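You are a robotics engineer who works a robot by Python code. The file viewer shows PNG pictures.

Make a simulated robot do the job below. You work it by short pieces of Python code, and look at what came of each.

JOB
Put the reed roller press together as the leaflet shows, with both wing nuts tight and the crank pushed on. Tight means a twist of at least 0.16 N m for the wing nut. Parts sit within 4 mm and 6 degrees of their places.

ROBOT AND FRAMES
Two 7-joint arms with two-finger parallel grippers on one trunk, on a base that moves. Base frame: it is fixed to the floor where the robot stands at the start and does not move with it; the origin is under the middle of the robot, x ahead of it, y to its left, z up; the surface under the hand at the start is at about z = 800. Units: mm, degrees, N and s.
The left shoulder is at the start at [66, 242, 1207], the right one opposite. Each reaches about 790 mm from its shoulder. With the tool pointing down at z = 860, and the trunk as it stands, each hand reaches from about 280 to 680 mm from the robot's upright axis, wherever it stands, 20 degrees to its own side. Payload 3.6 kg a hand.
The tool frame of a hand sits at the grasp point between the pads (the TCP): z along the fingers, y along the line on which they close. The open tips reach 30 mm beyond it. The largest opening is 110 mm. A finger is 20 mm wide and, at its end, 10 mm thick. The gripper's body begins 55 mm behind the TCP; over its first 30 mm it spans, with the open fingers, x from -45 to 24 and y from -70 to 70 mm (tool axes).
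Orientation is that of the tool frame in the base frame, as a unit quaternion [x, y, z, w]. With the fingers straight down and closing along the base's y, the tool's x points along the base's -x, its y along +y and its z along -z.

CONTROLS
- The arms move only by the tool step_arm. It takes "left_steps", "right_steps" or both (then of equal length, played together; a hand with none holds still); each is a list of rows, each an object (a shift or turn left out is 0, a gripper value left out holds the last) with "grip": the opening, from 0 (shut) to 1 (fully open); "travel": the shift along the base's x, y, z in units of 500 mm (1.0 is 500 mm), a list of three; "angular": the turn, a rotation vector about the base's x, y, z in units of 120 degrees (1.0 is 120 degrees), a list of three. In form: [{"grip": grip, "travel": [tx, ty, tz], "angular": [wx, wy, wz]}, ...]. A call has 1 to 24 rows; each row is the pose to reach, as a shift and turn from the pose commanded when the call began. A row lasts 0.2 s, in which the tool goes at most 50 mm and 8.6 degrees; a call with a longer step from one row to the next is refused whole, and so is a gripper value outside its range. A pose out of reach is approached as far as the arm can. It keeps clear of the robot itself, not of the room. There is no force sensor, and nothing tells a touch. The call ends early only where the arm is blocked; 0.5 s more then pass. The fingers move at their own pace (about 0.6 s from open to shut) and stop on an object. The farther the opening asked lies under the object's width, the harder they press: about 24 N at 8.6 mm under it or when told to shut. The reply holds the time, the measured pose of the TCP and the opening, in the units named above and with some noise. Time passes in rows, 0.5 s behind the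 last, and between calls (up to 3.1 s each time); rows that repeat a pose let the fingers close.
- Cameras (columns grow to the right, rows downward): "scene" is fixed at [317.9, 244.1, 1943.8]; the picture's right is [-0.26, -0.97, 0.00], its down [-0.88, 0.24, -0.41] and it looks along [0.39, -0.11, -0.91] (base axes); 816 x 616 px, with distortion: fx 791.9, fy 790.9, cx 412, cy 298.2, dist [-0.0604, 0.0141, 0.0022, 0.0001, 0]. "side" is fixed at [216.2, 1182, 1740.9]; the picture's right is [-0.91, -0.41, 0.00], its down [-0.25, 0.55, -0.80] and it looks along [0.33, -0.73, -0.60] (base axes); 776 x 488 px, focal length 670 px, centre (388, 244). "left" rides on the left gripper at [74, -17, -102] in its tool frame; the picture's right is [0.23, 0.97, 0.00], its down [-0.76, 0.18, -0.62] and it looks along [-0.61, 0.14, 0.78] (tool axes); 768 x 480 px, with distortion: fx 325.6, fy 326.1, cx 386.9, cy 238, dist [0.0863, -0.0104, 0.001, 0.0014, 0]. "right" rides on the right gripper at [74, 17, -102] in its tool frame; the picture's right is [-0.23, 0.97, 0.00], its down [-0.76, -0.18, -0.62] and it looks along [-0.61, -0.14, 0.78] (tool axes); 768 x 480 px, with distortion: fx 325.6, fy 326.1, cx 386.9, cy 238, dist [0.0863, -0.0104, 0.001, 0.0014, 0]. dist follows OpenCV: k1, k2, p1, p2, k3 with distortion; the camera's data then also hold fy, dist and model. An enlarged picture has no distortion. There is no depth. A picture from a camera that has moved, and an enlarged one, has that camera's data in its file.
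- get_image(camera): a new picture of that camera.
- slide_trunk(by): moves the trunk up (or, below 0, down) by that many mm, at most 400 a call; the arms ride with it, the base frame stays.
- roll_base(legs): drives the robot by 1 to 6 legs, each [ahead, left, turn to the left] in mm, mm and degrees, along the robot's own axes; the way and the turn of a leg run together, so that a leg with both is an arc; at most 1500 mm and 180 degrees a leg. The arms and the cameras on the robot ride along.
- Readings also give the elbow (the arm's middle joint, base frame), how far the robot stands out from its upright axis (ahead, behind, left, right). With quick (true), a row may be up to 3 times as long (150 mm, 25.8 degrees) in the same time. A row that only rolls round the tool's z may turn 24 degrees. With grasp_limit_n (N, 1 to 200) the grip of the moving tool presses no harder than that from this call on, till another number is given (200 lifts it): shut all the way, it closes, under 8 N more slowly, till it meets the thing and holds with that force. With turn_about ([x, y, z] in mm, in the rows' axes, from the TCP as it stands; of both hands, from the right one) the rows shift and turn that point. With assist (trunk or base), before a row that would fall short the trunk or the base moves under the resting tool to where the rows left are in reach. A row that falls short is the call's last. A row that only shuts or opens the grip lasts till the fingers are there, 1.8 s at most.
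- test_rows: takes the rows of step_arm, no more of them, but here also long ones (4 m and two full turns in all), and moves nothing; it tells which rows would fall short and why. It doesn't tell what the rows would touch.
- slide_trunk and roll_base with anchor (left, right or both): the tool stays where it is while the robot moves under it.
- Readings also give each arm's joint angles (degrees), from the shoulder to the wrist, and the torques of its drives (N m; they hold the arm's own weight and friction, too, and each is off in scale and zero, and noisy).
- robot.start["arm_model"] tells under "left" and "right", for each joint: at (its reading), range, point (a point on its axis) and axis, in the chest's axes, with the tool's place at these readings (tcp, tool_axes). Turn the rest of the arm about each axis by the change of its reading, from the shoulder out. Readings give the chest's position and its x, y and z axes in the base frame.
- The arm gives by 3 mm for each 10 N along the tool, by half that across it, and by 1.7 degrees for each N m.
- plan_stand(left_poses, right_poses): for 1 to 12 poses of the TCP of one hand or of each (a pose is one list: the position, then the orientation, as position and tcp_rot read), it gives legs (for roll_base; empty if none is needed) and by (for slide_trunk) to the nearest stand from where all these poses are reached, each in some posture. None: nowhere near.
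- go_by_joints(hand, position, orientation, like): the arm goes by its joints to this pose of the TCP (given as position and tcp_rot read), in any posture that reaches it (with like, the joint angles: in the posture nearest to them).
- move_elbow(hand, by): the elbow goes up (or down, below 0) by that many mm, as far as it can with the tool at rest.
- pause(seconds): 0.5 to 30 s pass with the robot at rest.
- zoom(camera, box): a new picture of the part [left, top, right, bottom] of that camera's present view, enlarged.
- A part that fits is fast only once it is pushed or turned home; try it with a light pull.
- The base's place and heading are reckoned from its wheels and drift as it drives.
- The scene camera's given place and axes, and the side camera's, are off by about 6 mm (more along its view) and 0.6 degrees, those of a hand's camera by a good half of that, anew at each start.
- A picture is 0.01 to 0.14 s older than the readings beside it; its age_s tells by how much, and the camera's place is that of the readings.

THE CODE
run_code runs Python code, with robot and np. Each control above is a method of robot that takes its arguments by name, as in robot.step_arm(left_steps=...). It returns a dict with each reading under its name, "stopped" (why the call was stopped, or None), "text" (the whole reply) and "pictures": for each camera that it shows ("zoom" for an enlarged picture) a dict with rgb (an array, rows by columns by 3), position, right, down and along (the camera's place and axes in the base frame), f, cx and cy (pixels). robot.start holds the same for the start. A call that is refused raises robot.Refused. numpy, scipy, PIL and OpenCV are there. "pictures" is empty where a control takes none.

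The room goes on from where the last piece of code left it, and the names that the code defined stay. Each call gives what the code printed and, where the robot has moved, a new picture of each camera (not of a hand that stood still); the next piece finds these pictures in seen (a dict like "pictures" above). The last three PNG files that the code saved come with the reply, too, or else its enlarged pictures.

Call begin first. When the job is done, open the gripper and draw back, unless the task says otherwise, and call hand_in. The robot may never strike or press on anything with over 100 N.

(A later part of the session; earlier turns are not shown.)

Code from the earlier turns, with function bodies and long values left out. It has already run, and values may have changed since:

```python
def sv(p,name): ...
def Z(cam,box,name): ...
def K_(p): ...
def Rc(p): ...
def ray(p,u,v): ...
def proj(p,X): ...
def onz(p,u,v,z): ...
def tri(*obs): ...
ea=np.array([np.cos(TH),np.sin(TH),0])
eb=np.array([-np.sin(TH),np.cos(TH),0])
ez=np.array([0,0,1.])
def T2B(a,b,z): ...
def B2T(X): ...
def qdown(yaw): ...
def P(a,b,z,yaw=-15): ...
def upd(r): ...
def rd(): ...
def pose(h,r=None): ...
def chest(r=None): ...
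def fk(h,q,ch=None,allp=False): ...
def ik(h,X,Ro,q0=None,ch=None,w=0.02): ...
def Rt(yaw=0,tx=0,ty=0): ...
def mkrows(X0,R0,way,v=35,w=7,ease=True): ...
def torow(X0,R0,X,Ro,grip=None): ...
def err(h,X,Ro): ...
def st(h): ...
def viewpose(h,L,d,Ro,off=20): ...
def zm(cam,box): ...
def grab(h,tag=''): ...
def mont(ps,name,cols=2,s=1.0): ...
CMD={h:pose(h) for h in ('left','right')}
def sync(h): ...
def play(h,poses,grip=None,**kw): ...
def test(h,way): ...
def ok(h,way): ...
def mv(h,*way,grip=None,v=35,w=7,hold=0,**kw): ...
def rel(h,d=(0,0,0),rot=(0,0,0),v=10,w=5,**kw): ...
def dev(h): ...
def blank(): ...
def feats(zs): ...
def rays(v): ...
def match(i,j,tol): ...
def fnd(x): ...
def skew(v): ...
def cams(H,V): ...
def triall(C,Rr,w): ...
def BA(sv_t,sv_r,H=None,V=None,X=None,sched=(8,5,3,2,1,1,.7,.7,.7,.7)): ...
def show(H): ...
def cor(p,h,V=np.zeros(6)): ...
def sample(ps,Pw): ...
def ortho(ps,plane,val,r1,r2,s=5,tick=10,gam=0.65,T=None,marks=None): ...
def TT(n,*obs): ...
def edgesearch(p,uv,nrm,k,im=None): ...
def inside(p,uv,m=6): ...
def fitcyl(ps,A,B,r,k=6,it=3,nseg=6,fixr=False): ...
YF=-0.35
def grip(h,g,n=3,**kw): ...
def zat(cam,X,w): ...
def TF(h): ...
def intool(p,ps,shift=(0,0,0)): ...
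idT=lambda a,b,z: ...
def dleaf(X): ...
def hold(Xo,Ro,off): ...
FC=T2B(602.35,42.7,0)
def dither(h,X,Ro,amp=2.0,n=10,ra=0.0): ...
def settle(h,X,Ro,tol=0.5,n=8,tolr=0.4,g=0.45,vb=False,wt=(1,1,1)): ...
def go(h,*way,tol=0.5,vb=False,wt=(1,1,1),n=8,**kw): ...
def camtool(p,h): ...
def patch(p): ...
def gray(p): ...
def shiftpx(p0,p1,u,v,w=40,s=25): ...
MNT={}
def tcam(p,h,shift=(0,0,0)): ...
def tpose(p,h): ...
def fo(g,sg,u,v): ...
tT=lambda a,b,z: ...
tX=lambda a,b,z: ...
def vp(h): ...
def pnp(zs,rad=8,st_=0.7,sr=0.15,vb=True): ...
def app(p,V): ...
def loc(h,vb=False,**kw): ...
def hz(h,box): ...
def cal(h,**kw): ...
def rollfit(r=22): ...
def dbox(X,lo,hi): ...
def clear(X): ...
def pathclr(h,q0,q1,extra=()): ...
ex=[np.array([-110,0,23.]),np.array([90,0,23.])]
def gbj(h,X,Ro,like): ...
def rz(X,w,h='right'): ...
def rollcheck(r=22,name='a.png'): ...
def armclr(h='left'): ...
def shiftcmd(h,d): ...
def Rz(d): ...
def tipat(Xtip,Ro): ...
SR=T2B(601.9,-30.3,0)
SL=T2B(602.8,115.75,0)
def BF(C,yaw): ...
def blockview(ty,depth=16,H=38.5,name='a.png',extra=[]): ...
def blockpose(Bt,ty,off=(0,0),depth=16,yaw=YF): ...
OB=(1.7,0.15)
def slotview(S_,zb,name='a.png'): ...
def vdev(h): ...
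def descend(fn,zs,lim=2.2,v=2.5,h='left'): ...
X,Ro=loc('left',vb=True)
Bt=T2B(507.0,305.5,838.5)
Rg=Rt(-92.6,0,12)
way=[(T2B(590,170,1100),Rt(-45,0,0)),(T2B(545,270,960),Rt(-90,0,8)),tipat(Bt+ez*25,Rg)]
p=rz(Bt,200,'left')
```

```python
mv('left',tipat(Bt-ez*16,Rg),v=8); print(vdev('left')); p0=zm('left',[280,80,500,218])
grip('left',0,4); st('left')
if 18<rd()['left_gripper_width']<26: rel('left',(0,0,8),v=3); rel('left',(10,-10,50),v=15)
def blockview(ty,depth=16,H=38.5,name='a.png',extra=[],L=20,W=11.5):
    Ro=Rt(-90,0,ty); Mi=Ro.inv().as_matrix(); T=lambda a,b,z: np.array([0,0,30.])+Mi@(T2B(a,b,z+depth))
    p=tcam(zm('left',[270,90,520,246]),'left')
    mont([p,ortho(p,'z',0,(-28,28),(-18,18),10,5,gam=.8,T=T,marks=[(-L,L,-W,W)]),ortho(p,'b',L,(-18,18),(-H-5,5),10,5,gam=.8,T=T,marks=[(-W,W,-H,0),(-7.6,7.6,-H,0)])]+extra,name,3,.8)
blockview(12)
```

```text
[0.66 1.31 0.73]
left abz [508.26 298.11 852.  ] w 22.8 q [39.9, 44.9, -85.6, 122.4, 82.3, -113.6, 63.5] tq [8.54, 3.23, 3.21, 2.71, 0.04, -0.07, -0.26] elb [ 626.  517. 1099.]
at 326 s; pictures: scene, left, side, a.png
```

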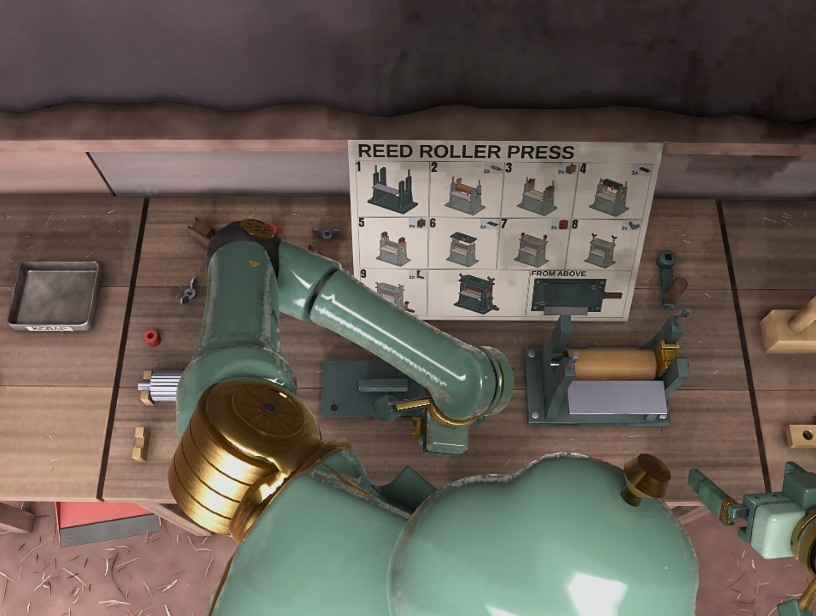

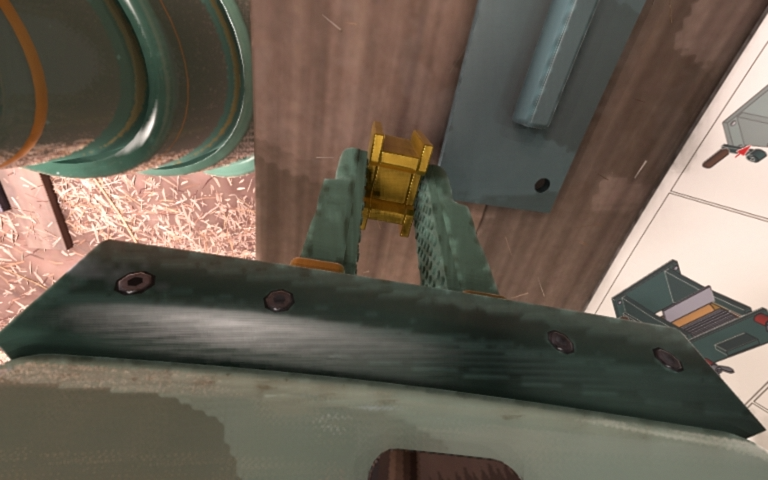

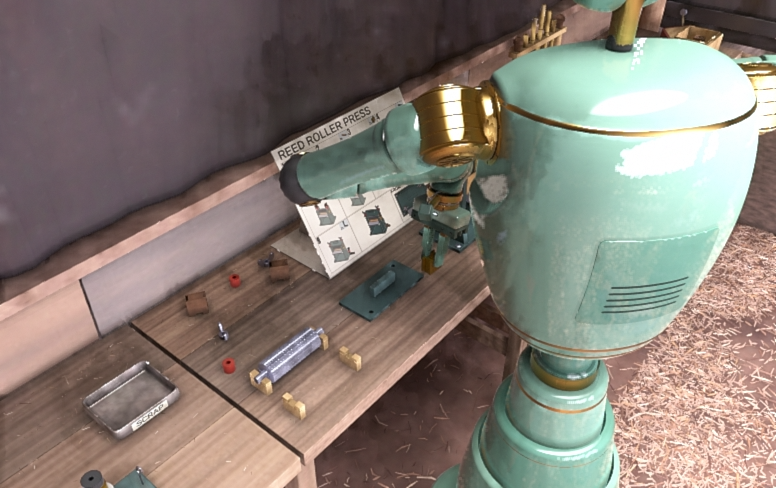

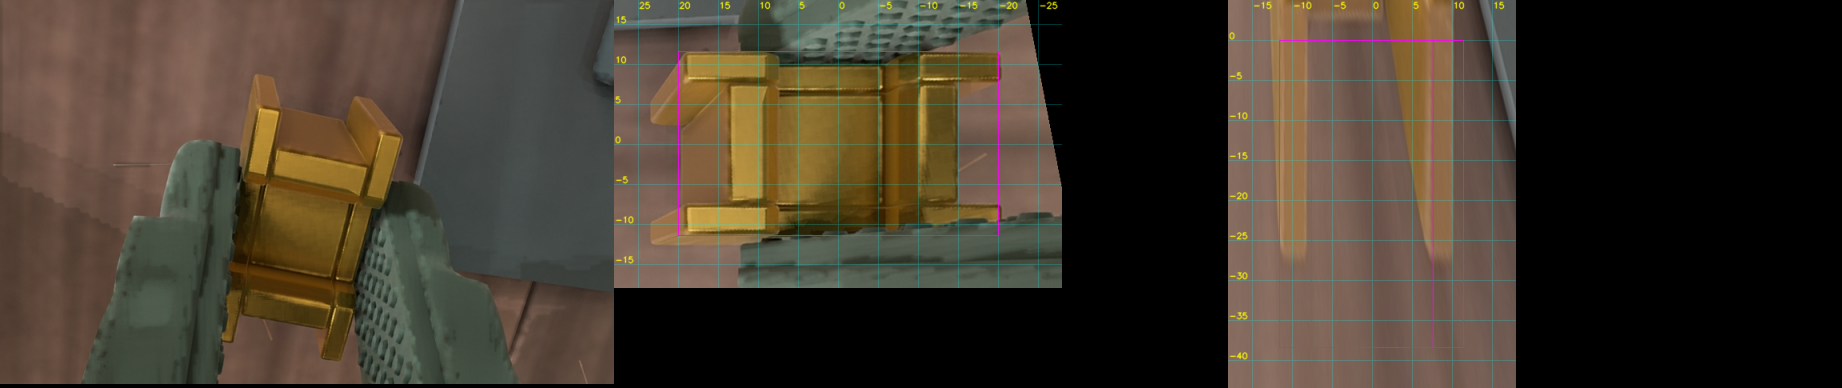

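```python
OB=(-0.5,0.05)
X,Ro=CMD['left']
mv('left',(T2B(570,250,1000),Rt(-70,0,12)),(T2B(600,190,1110),Rt(-25,0,12)),blockpose(SL+ez*1095,12,OB),v=25); st('left')
mv('left',blockpose(SL+ez*1032,12,OB),v=10); cal('left')
mv('left',blockpose(SL+ez*1023,12,OB),v=4); X,Ro=loc('left',vb=True); print('err',B2T(X-CMD['left'][0]),B2T(np.degrees((Ro*CMD['left'][1].inv()).as_rotvec())))
def slotview(S_,zb,H=38.5,name='a.png'):
    l=rz(S_+ez*zb-ea*15,160,'left'); r_=rz(S_+ez*zb,128); s_=zat('scene',S_+ez*zb,136); a_,b_,_=B2T(S_)
    mk=[(b_-7,b_+7,zb-25,980),(b_-11.5,b_+11.5,zb,zb+H)]
    mont([l,s_['rgb'][66:546],ortho(l,'z',980,(b_-20,b_+20),(a_-45,a_+5),9,5,gam=.8,marks=[(b_-7,b_+7,a_-41.6,a_-15.2)]),np.hstack([ortho(r_,'a',a_-20,(b_-20,b_+20),(zb-25,zb+25),9,5,gam=.8,marks=mk),ortho(s_,'b',b_+11.5,(a_-25,a_+25),(zb-25,zb+25),9,5,gam=.8,marks=[(a_-20,a_+20,zb+4,zb+H)])])],name,2); return l,r_,s_
slotview(SL,984.5);
```

```text
left abz [ 609.48  116.62 1109.1 ] w 22.8 q [89.0, 35.0, -83.7, 101.3, 134.7, -111.4, 142.0] tq [16.73, 0.63, 6.56, -0.72, 0.38, 0.27, -0.22] elb [ 696.  400. 1274.]
cal 129 [0.66 0.41 0.52] [ 0.32 -0.01  0.04]
loc left 117 [-0.75  0.52 -0.19] [-0.13 -0.11 -0.02]
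err [-0.5   0.72  0.19] [-0.18 -0.05  0.03]
at 335 s; pictures: scene, left, side, a.png
```

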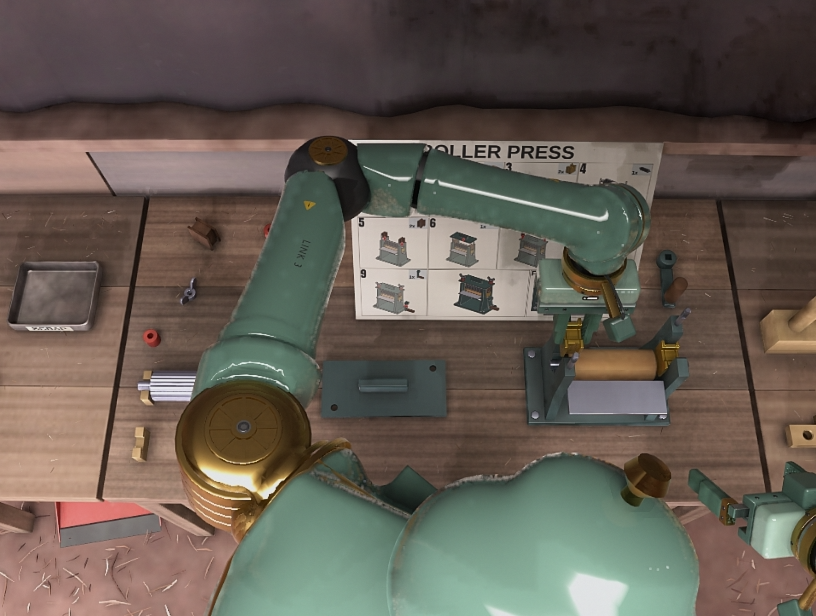

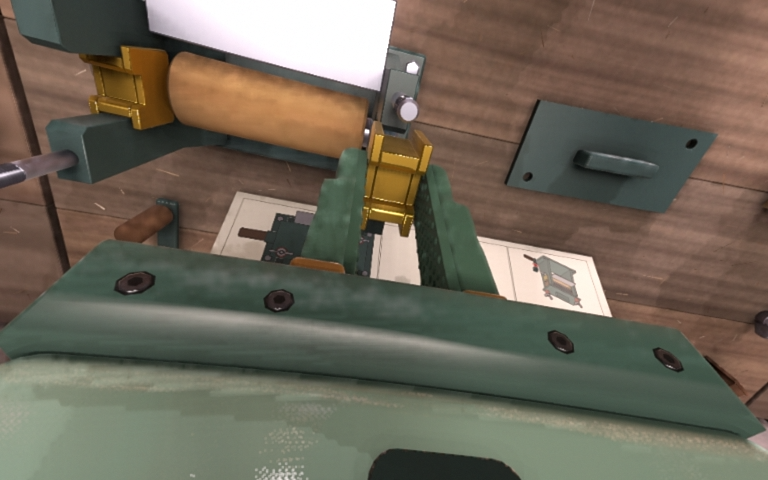

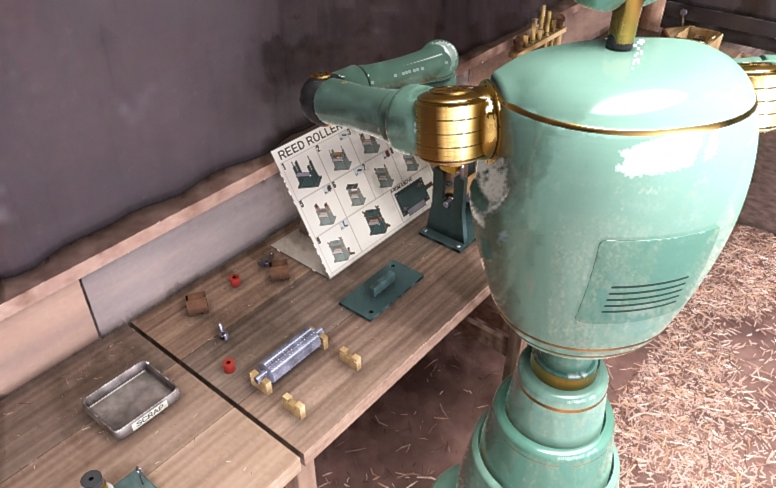

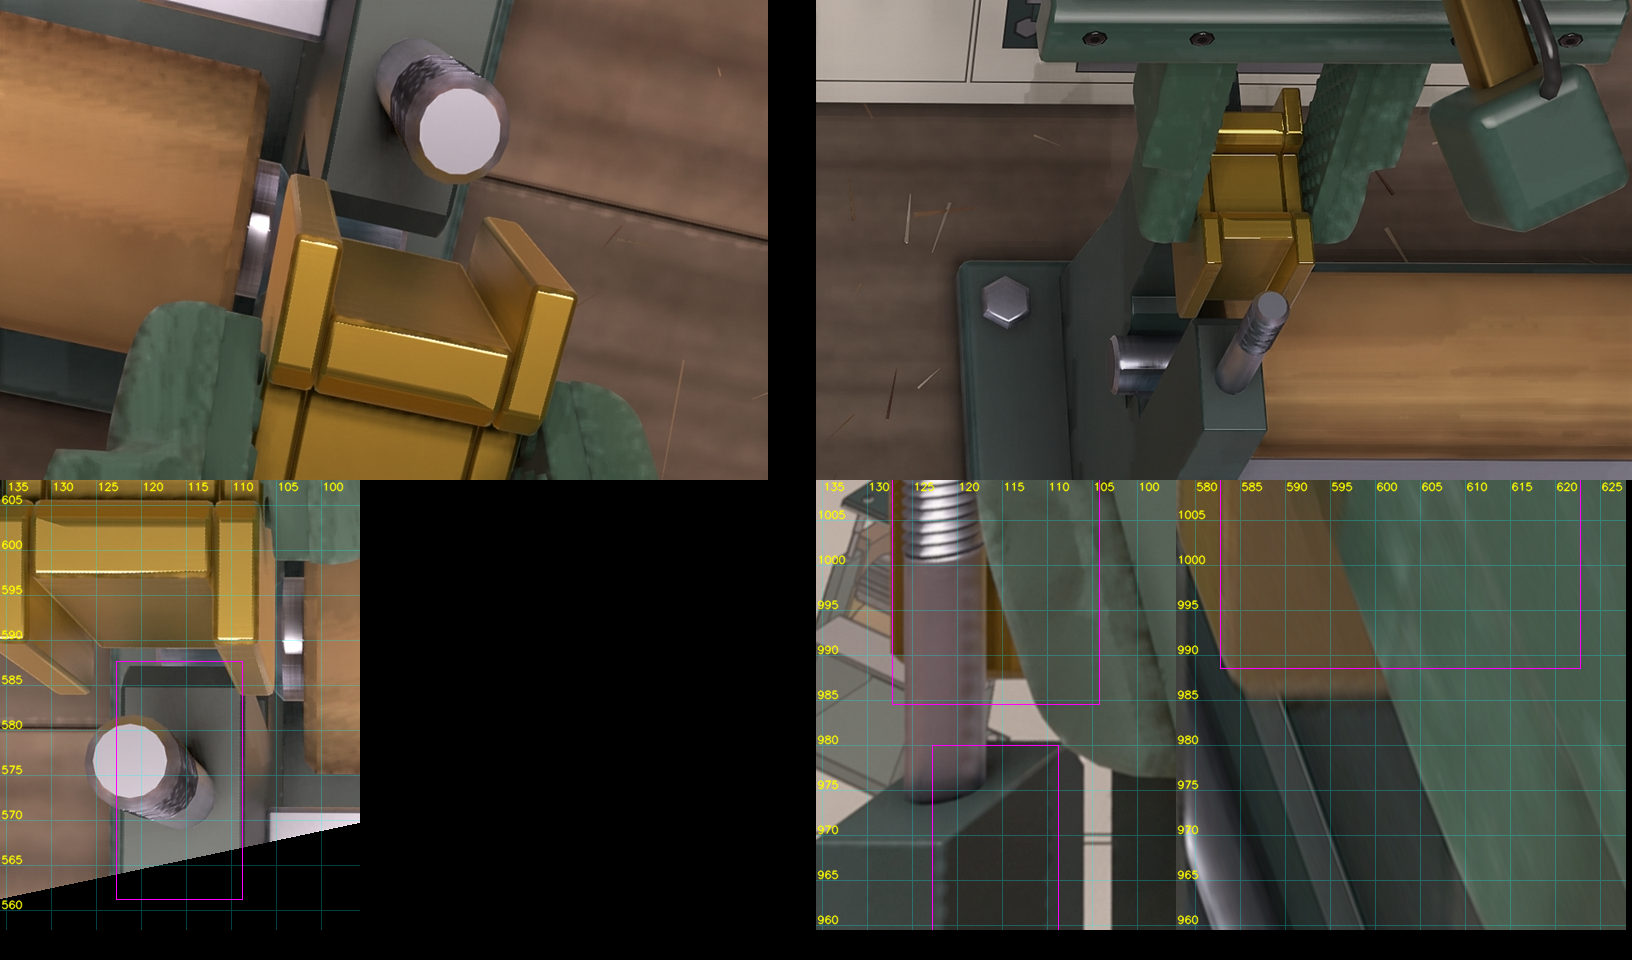

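```python
shiftcmd('left',(-0.3,0.7,0.2))
okk=descend(lambda z: blockpose(SL+ez*z,12,OB),[1018,1014,1010,1005,995])
if okk: okk=descend(lambda z: blockpose(SL+ez*z,12,OB),[980,965,953,948,945.5,944],v=4)
X,Ro=loc('left',vb=True); print('tip',B2T(X+Ro.apply([0,0,30])))
mont([zat('scene',SL+ez*950,136),rz(SL+ez*940,256,'left')],'a.png',2)
```

```text
1018 [-0.03 -1.6  -0.76] [ 0.49 -0.82 -1.24] [16.81, -0.25, 6.33, 0.31, 0.37, 0.23, -0.21]
1014 [-1.06 -0.82 -0.82] [ 0.91 -1.23  1.76] [16.74, 0.5, 6.59, 0.39, 0.5, 0.17, -0.23]
1010 [-0.12 -0.28  0.71] [ 0.56 -0.7   0.86] [17.54, 0.09, 6.33, 0.19, 0.26, 0.15, -0.22]
1005 [ 0.19  0.14 -1.32] [ 0.83  0.61 -1.14] [16.79, 0.05, 6.77, 0.66, 0.47, 0.2, -0.24]
995 [-0.56 -0.61  1.16] [-0.45 -1.18  0.16] [16.76, 0.25, 6.52, 0.72, 0.44, 0.19, -0.23]
980 [ 0.06 -0.29 -0.35] [ 0.82 -1.67 -0.24] [17.27, 0.39, 6.49, 0.39, 0.31, 0.09, -0.16]
965 [-0.39 -0.88 -0.68] [ 0.28 -1.19 -0.44] [17.75, 1.54, 6.63, -0.24, -0.22, -0.14, -0.22]
953 [ 0.67 -0.28 -0.51] [ 0.99 -0.38  1.26] [16.71, 0.35, 6.6, 0.94, 0.09, 0.24, -0.23]
948 [-0.27 -0.96 -1.35] [-0.18  0.14 -0.14] [17.27, 0.57, 6.31, 1.1, -0.01, 0.1, -0.2]
945.5 [0.63 0.49 2.58] [-0.12  0.67  1.96] [16.3, 0.79, 5.33, 0.56, 0.12, 0.05, -0.2]
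HELD UP
loc left 38 [-0.15 -0.24  0.55] [ 0.13 -0.14  0.04]
tip [602.75 115.63 931.37]
at 347 s; pictures: scene, left, side, a.png
```

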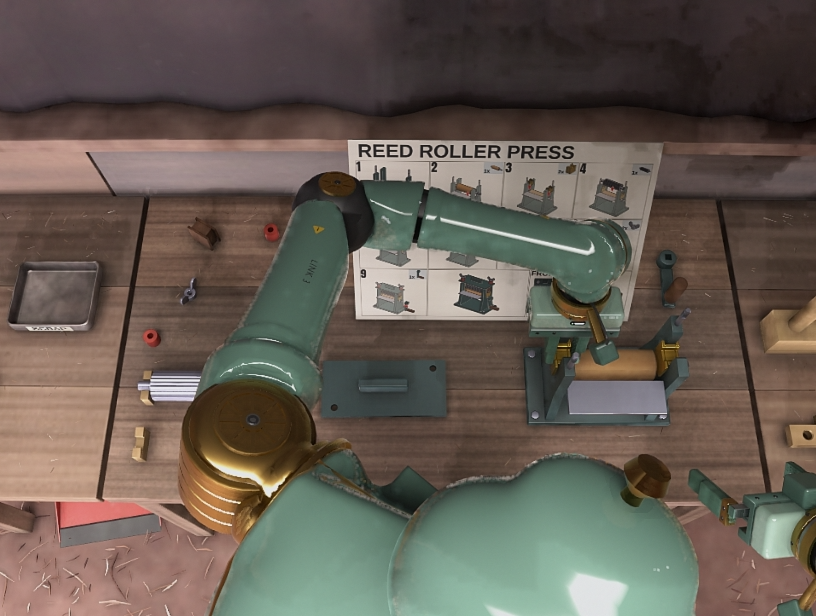

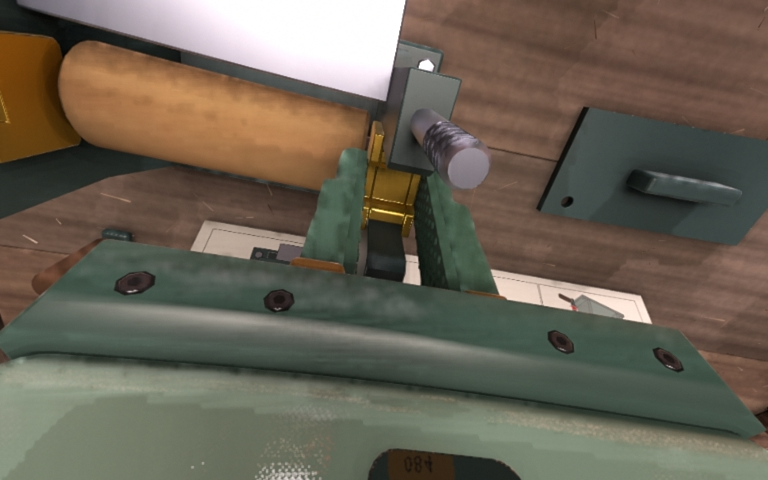

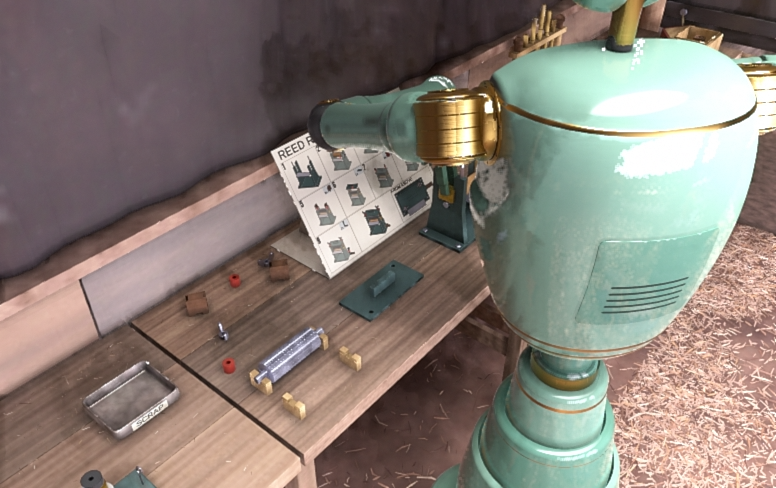

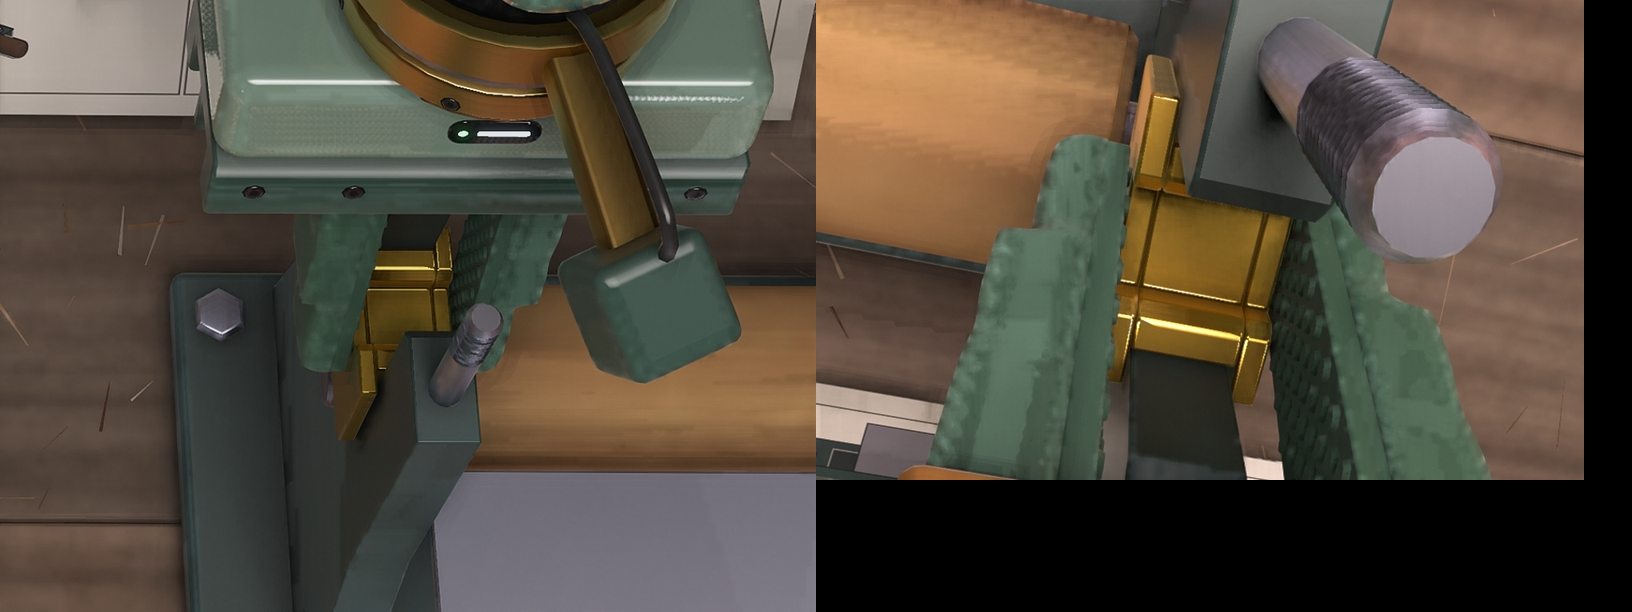

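```python
mv('left',blockpose(SL+ez*947.3,12,OB),v=3); grip('left',32,3)
mv('left',blockpose(SL+ez*1075,12,OB),v=15)
grip('left',80,1)
mv('left',(T2B(605,62,1085),Rt(-5,0,8)),v=15); cal('left')
pl=rz(SL+ez*946,128,'left'); pr=rz(SR+ez*946,128,'left')
mont([ortho(pl,'z',946.6,(98,134),(578,628),9,5,gam=.8,marks=[(104.25,127.25,582.8,622.8)]),ortho(pr,'z',946.6,(-48,-12),(578,628),9,5,gam=.8,marks=[(-41.8,-18.8,581.9,621.9)]),ortho(pr,'b',-18.8,(578,628),(905,955),9,5,gam=.8)],'a.png',3)
mv('left',(T2B(640,250,1080),Rt(-60)),(T2B(680,480,980),Rt(-90)),v=30); st('left')
Rv=Rt(-90+YF,0,12); ims=[]
for b in (572,693):
    X=T2B(595,b,831+185)-Rv.apply(MNT['left'][0]); mv('left',(X,Rv),v=25); cal('left'); st('left')
    z_=rz(T2B(595,b,831),200,'left'); ims.append(ortho(z_,'z',831,(b-30,b+30),(567,623),9,5,gam=.8))
mont(ims,'b.png',2)
```

```text
cal 196 [ 0.99 -0.75 -0.15] [-0.29  0.02 -0.32]
left abz [680.96 480.83 979.8 ] w 79.6 q [50.0, 101.0, -78.3, 128.0, 95.1, -71.2, 1.2] tq [4.09, 8.18, 4.49, -0.47, 0.08, -0.1, -0.17] elb [ 577.  705. 1320.]
cal 55 [-1.06 -0.23  0.16] [-0.03 -0.06  0.24]
left abz [611.85 525.46 904.  ] w 79.6 q [39.1, 95.0, -88.6, 131.3, 71.5, -72.5, 20.7] tq [3.38, 9.37, 2.83, 1.31, 0.19, -0.17, -0.19] elb [ 589.  695. 1293.]
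cal 74 [0.39 0.83 0.99] [-0.05 -0.07  0.19]
left abz [612.91 647.08 904.2 ] w 79.6 q [32.8, 108.8, -96.7, 123.1, 63.4, -44.8, -0.9] tq [0.66, 11.58, 1.52, -0.57, 0.03, -0.23, -0.24] elb [ 554.  712. 1354.]
at 363 s; pictures: scene, left, side, a.png, b.png
```

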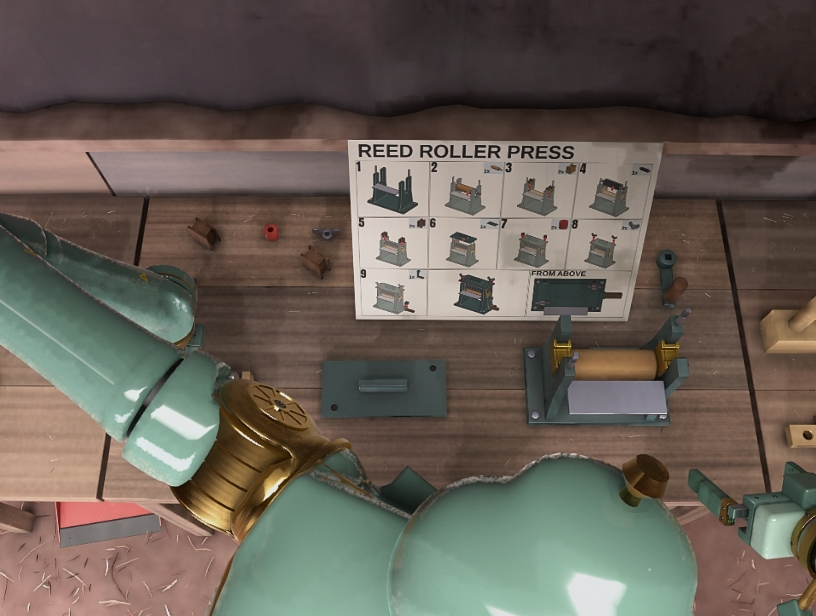

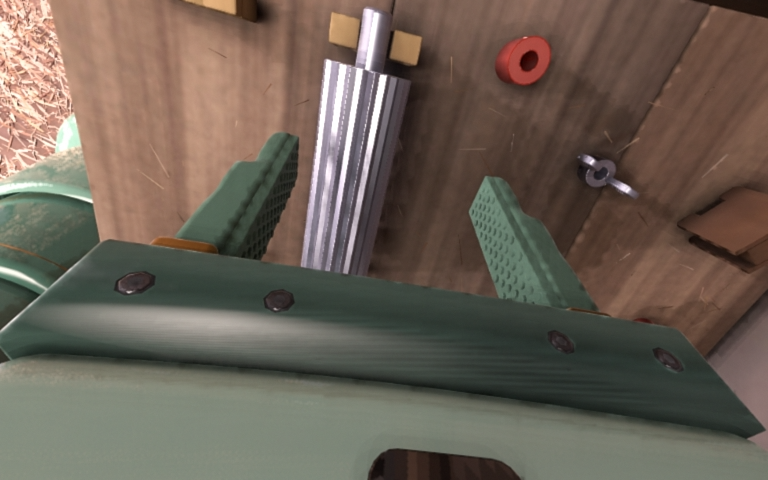

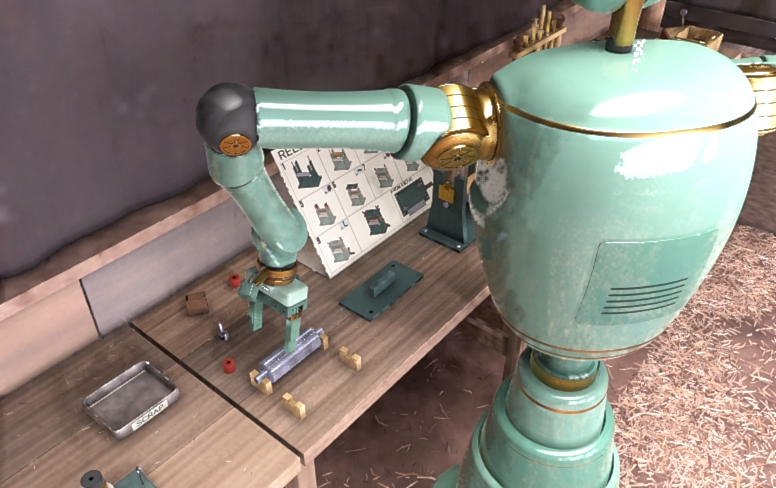

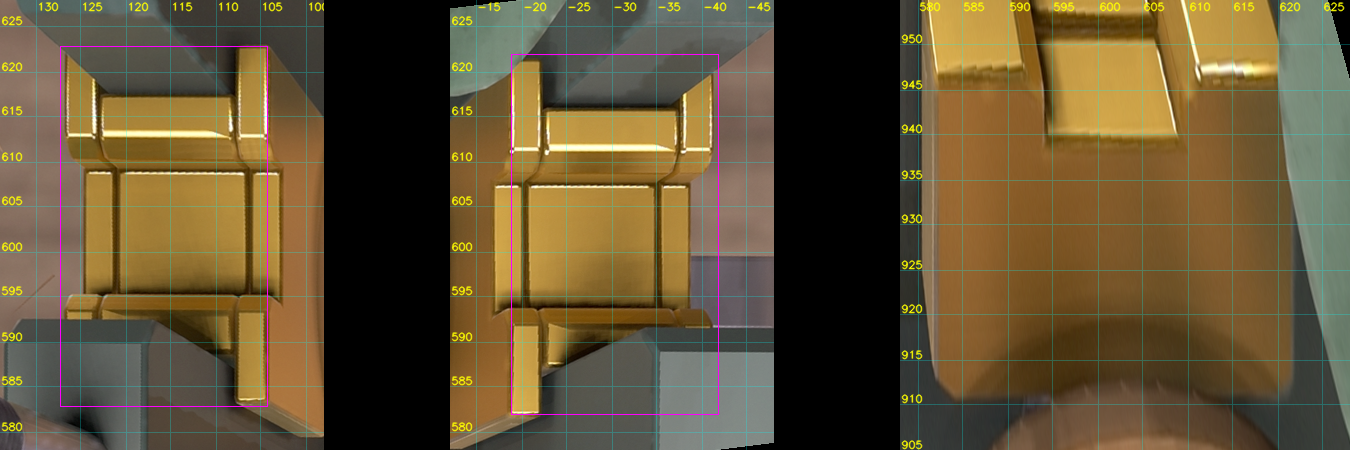

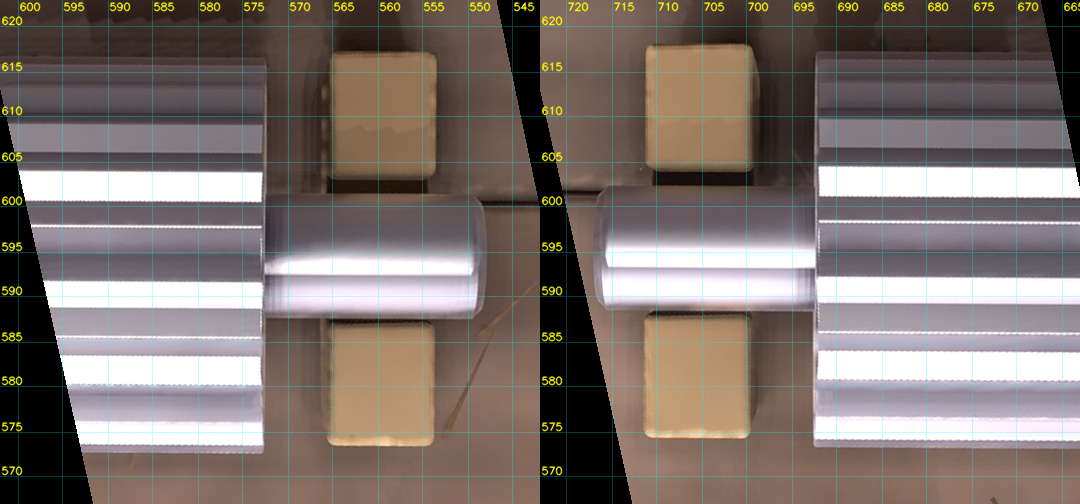

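```python
WC=T2B(594.95,632.6,831); OFFR=np.array([0,0,16.]); Rg=Rt(-90+YF)
grip('left',64,1)
mv('left',hold(WC,Rg,OFFR+[0,0,40]),v=15); cal('left')
p=hz('left',[200,0,600,250]); A,B,_=fitcyl([p],WC-eb*30,WC+eb*55,21.6,k=8,fixr=True,nseg=10,it=4)
if abs(B2T(A)[0]-594.8)<2.5:
    mv('left',hold(WC,Rg,OFFR),v=8); X,Ro=loc('left',vb=True); print('in tool',Ro.inv().apply(WC-X),vdev('left'))
    A0,B0,zl0=rollfit(21.6); print(A0,B0); print(rd()['left_joint torques'])
    grip('left',0,4); A,B,zl1=rollfit(21.6); print(A,B); st('left')
    rel('left',(0,0,5),v=2); print(vdev('left')); rel('left',(0,0,15),v=4); A,B,zl2=rollfit(21.6); print(A,B,vdev('left')); st('left')
    mont([zl0,zl2],'a.png',2)
```

```text
cal 39 [-1.01 -0.73 -0.44] [ 0.06 -0.09 -0.15]
cyl [594.64 602.6  832.06] [595.12 687.6  831.95] 21.6 20 0.0
loc left 13 [ 0.02 -0.36 -0.09] [ 0.03  0.04 -0.07]
in tool [-0.26  0.29 15.72] [-0.32 -0.15 -0.09]
[-30.     0.    18.13] [55.   -0.19 18.35]
[1.11, 11.97, 0.17, -0.51, 0.08, -0.02, -0.19]
[-30.    -0.16  18.68] [55.   -0.28 19.15]
left abz [595.55 632.28 847.9 ] w 43.2 q [35.4, 101.1, -108.2, 114.8, 48.5, -23.3, 0.6] tq [1.18, 11.86, 0.69, -0.32, 0.07, 0.23, -0.29] elb [ 565.  709. 1312.]
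OFF [ 1.56 -0.06 -2.7 ] [ 0.09 -0.07 -0.18]
[ 2.13  0.29 -4.28]
[-30.04  -0.83  16.7 ] [54.96  1.22 23.63] [ 2.23  0.2  -1.12]
left abz [597.92 632.3  867.2 ] w 43.2 q [33.4, 104.6, -104.8, 117.6, 53.0, -24.1, -3.7] tq [0.62, 13.8, 1.06, 0.05, 0.04, 0.04, -0.18] elb [ 564.  711. 1334.]
at 370 s; pictures: scene, left, side, a.png
```

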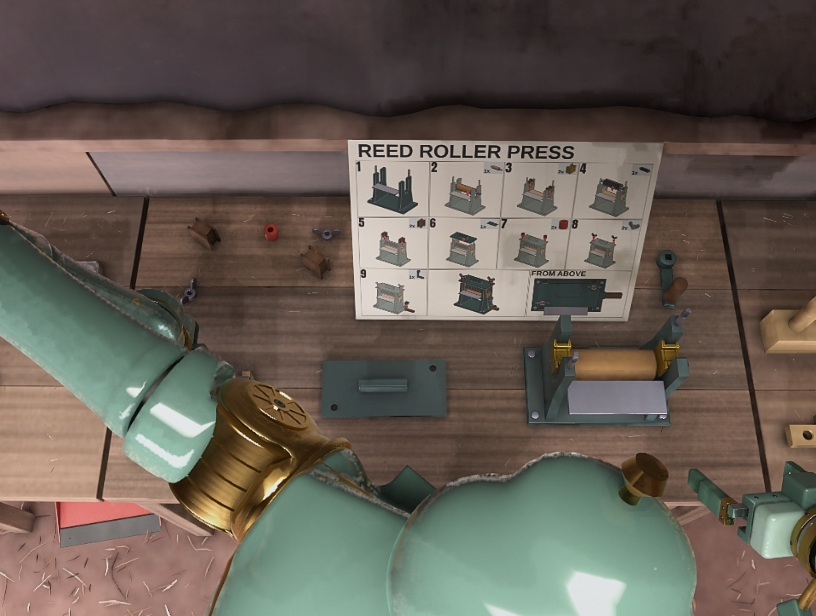

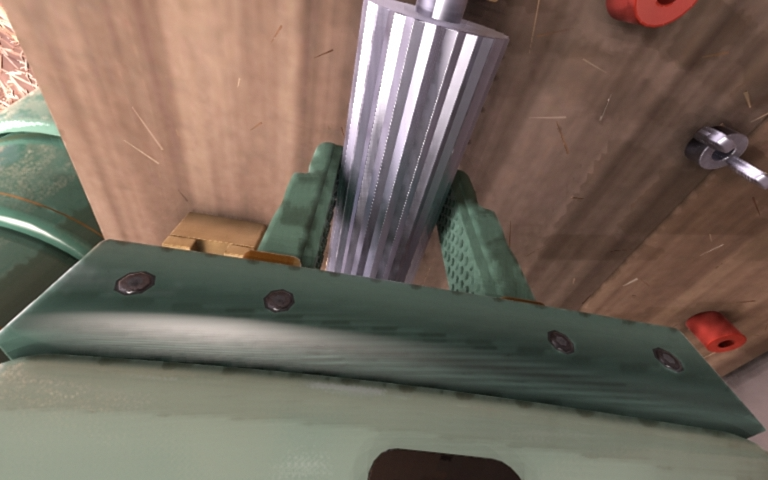

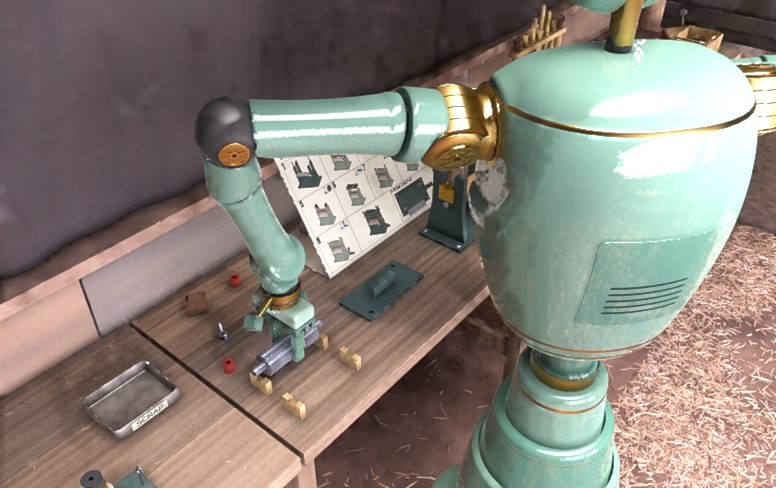

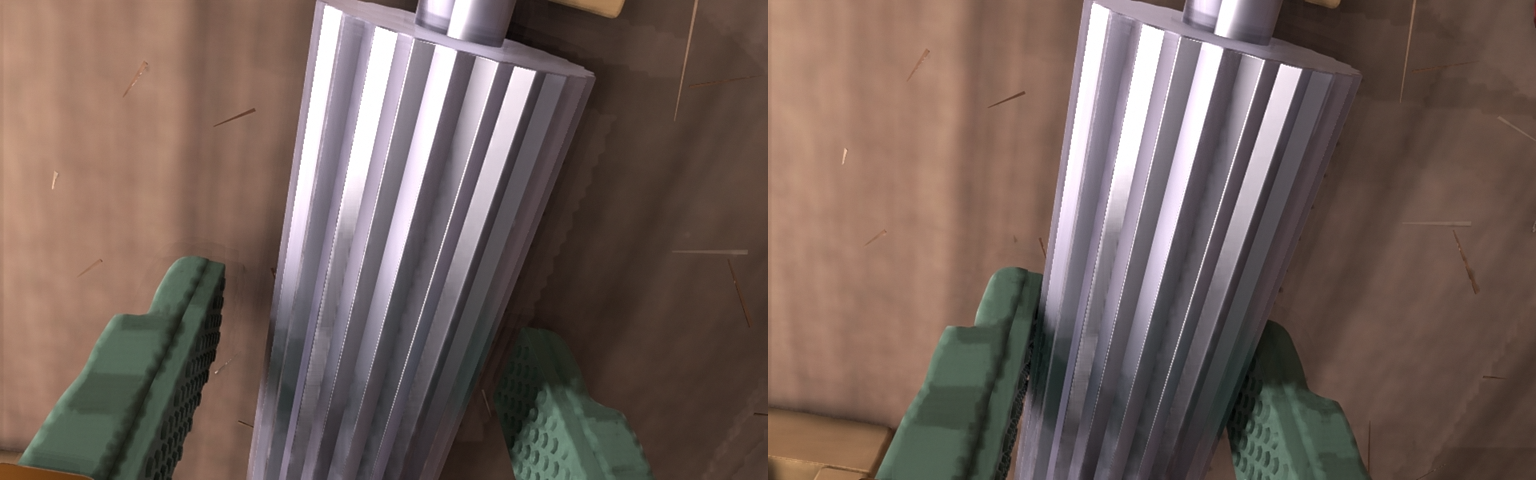

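```python
def fixbranch(h='left',extra=()):
    q=rd()[h+'_joint angles']
    if q[0]>75: return
    X,Ro=CMD[h]; qa,e=ik(h,X,Ro,[95,q[1]-5,-95,q[3],q[4],q[5]-25,q[6]+10]); c=pathclr(h,q,qa,extra); print(q,qa.round(),round(e,2),c)
    if e<0.5 and c[1][0]<40 and c[0]>40: gbj(h,X,Ro,qa)
mv('left',(T2B(610,630,920),Rg),(T2B(740,590,1030),Rg),v=20); st('left')
fixbranch('left',ex); st('left')
way=[(T2B(720,400,1090),Rg),(T2B(640,230,1100),Rg),hold(FC+ez*1070,Rg,OFFR)]
print(test('left',way+[hold(FC+ez*946,Rg,OFFR)]))
mv('left',*way,v=22); st('left')
mv('left',hold(FC+ez*1015,Rg,OFFR),v=10); cal('left'); zl3=rollfit(21.6)[2]
mont([zl0,zl3],'b.png',2); rollcheck(21.6);
```

```text
left abz [ 741.95  590.87 1029.3 ] w 43.2 q [29.6, 116.0, -64.2, 111.8, 118.1, -58.0, -37.8] tq [4.97, 16.0, 5.63, -2.49, 0.06, 0.05, -0.2] elb [ 547.  702. 1402.]
[29.6, 116.0, -64.2, 111.8, 118.1, -58.0, -37.8] [  88.  113. -100.  112.  112.  -89.  -25.] 0.0 (107, array([13.,  1.]))
None (array([0.91, 0.9 , 0.  ]), array([-0.14, -0.18,  0.08]))
left abz [ 740.91  590.9  1030.  ] w 43.2 q [83.4, 112.6, -97.1, 112.4, 112.4, -86.4, -25.7] tq [2.54, 2.83, 7.26, -1.14, 0.23, -0.04, -0.23] elb [ 508.  741. 1308.]
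every row is in reach
left abz [ 603.7    42.39 1085.8 ] w 43.2 q [91.2, 20.4, -88.5, 91.2, 122.9, -110.2, 55.6] tq [20.43, 0.04, 7.7, -0.44, 0.24, 0.05, -0.17] elb [ 677.  323. 1276.]
cal 142 [ 0.67  1.24 -0.25] [-0.02 -0.02  0.08]
cyl [ 599.78  -10.99 1016.46] [ 605.62   98.99 1012.39] 21.6 37 0.28
exp [ 602.77  -11.07 1014.78] [ 603.29   98.93 1014.73]
at 386 s; pictures: scene, left, side, b.png, a.png
```

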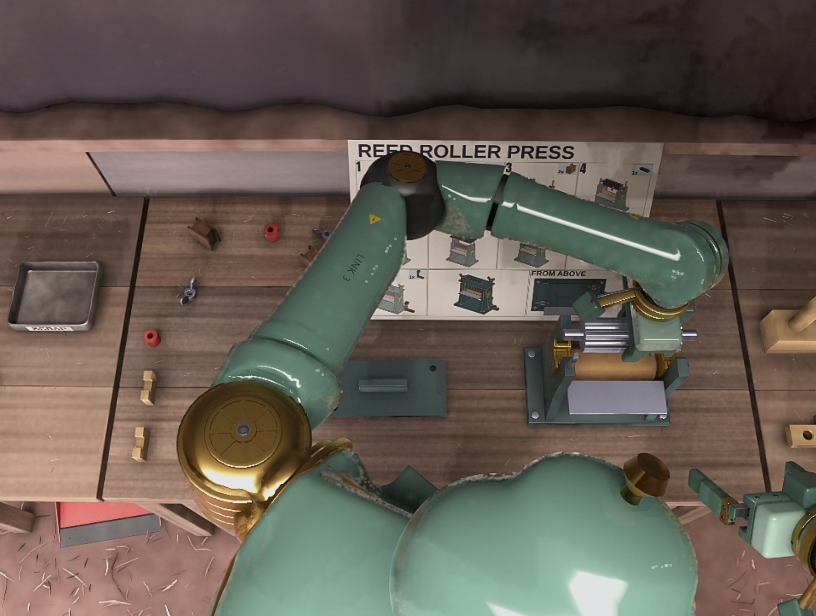

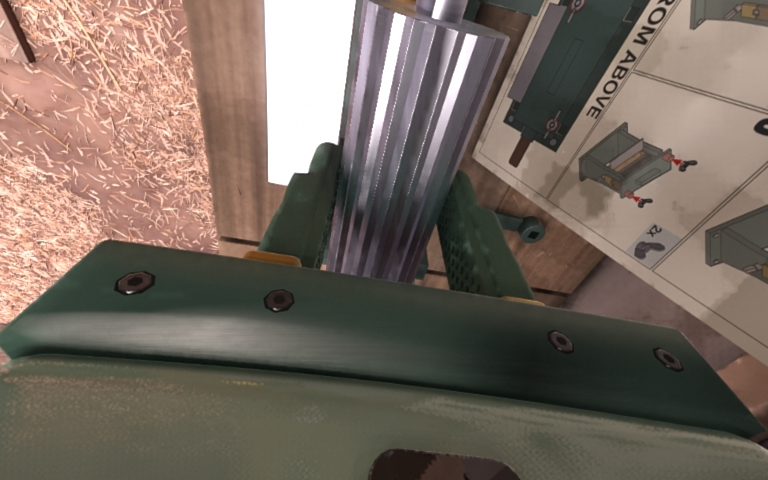

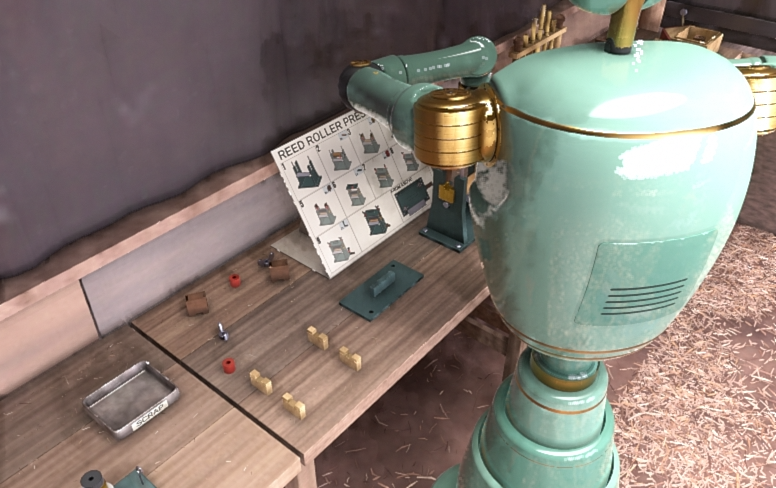

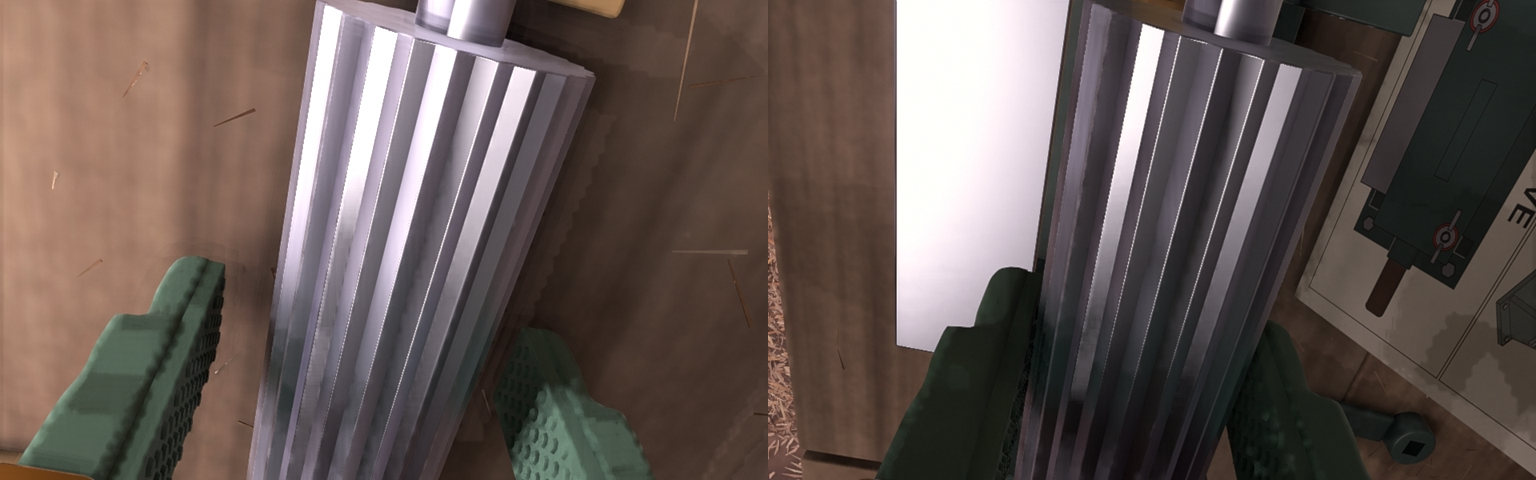

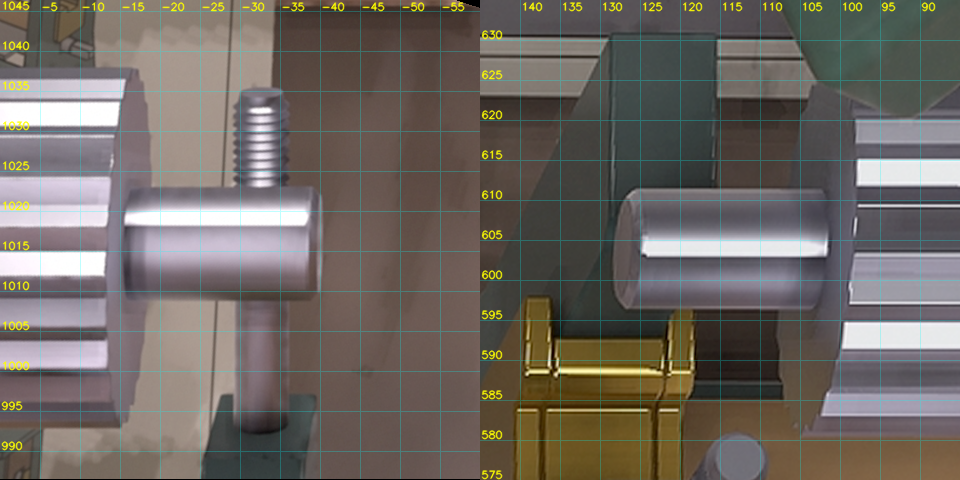

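```python
OFFR=np.array([-0.2,0,16.2]); FC2=T2B(602.2,42.7,0); Rg=Rt(-90-0.45)
mv('left',hold(FC2+ez*992,Rg,OFFR),v=6); X,Ro=loc('left',vb=True); print('err',B2T(X-CMD['left'][0]),B2T(np.degrees((Ro*CMD['left'][1].inv()).as_rotvec())))
loc('right',vb=True)
def jview(z,name='a.png'):
    c=FC2+ez*z; s_=zat('scene',c,170); r2=rz(c-eb*65,128); l=hz('left',[340,0,540,125])
    mont([ortho(r2,'a',601.6,(-55,0),(z-25,z+25),8,5,gam=.8,marks=[(-42,-17.3,z-7,z+7)]),ortho(s_,'z',z,(85,140),(578,628),8,5,gam=.8,marks=[(102.7,127.4,595.9,609.9)]),ortho(s_,'z',z,(-55,0),(578,628),8,5,gam=.8,marks=[(-42,-17.3,594.5,608.5)]),ortho(l,'z',z,(75,130),(578,628),8,5,gam=.8,marks=[(102.7,127.4,595.9,609.9)])],name,4)
jview(992)
```

```text
loc left 121 [ 0.33 -0.63  0.96] [ 0.01 -0.03 -0.02]
err [-0.52 -0.32 -0.45] [0.03 0.04 0.19]
loc right 221 [ 0.06 -0.85 -1.37] [ 0.08 -0.02  0.03]
at 388 s; pictures: scene, left, side, a.png
```

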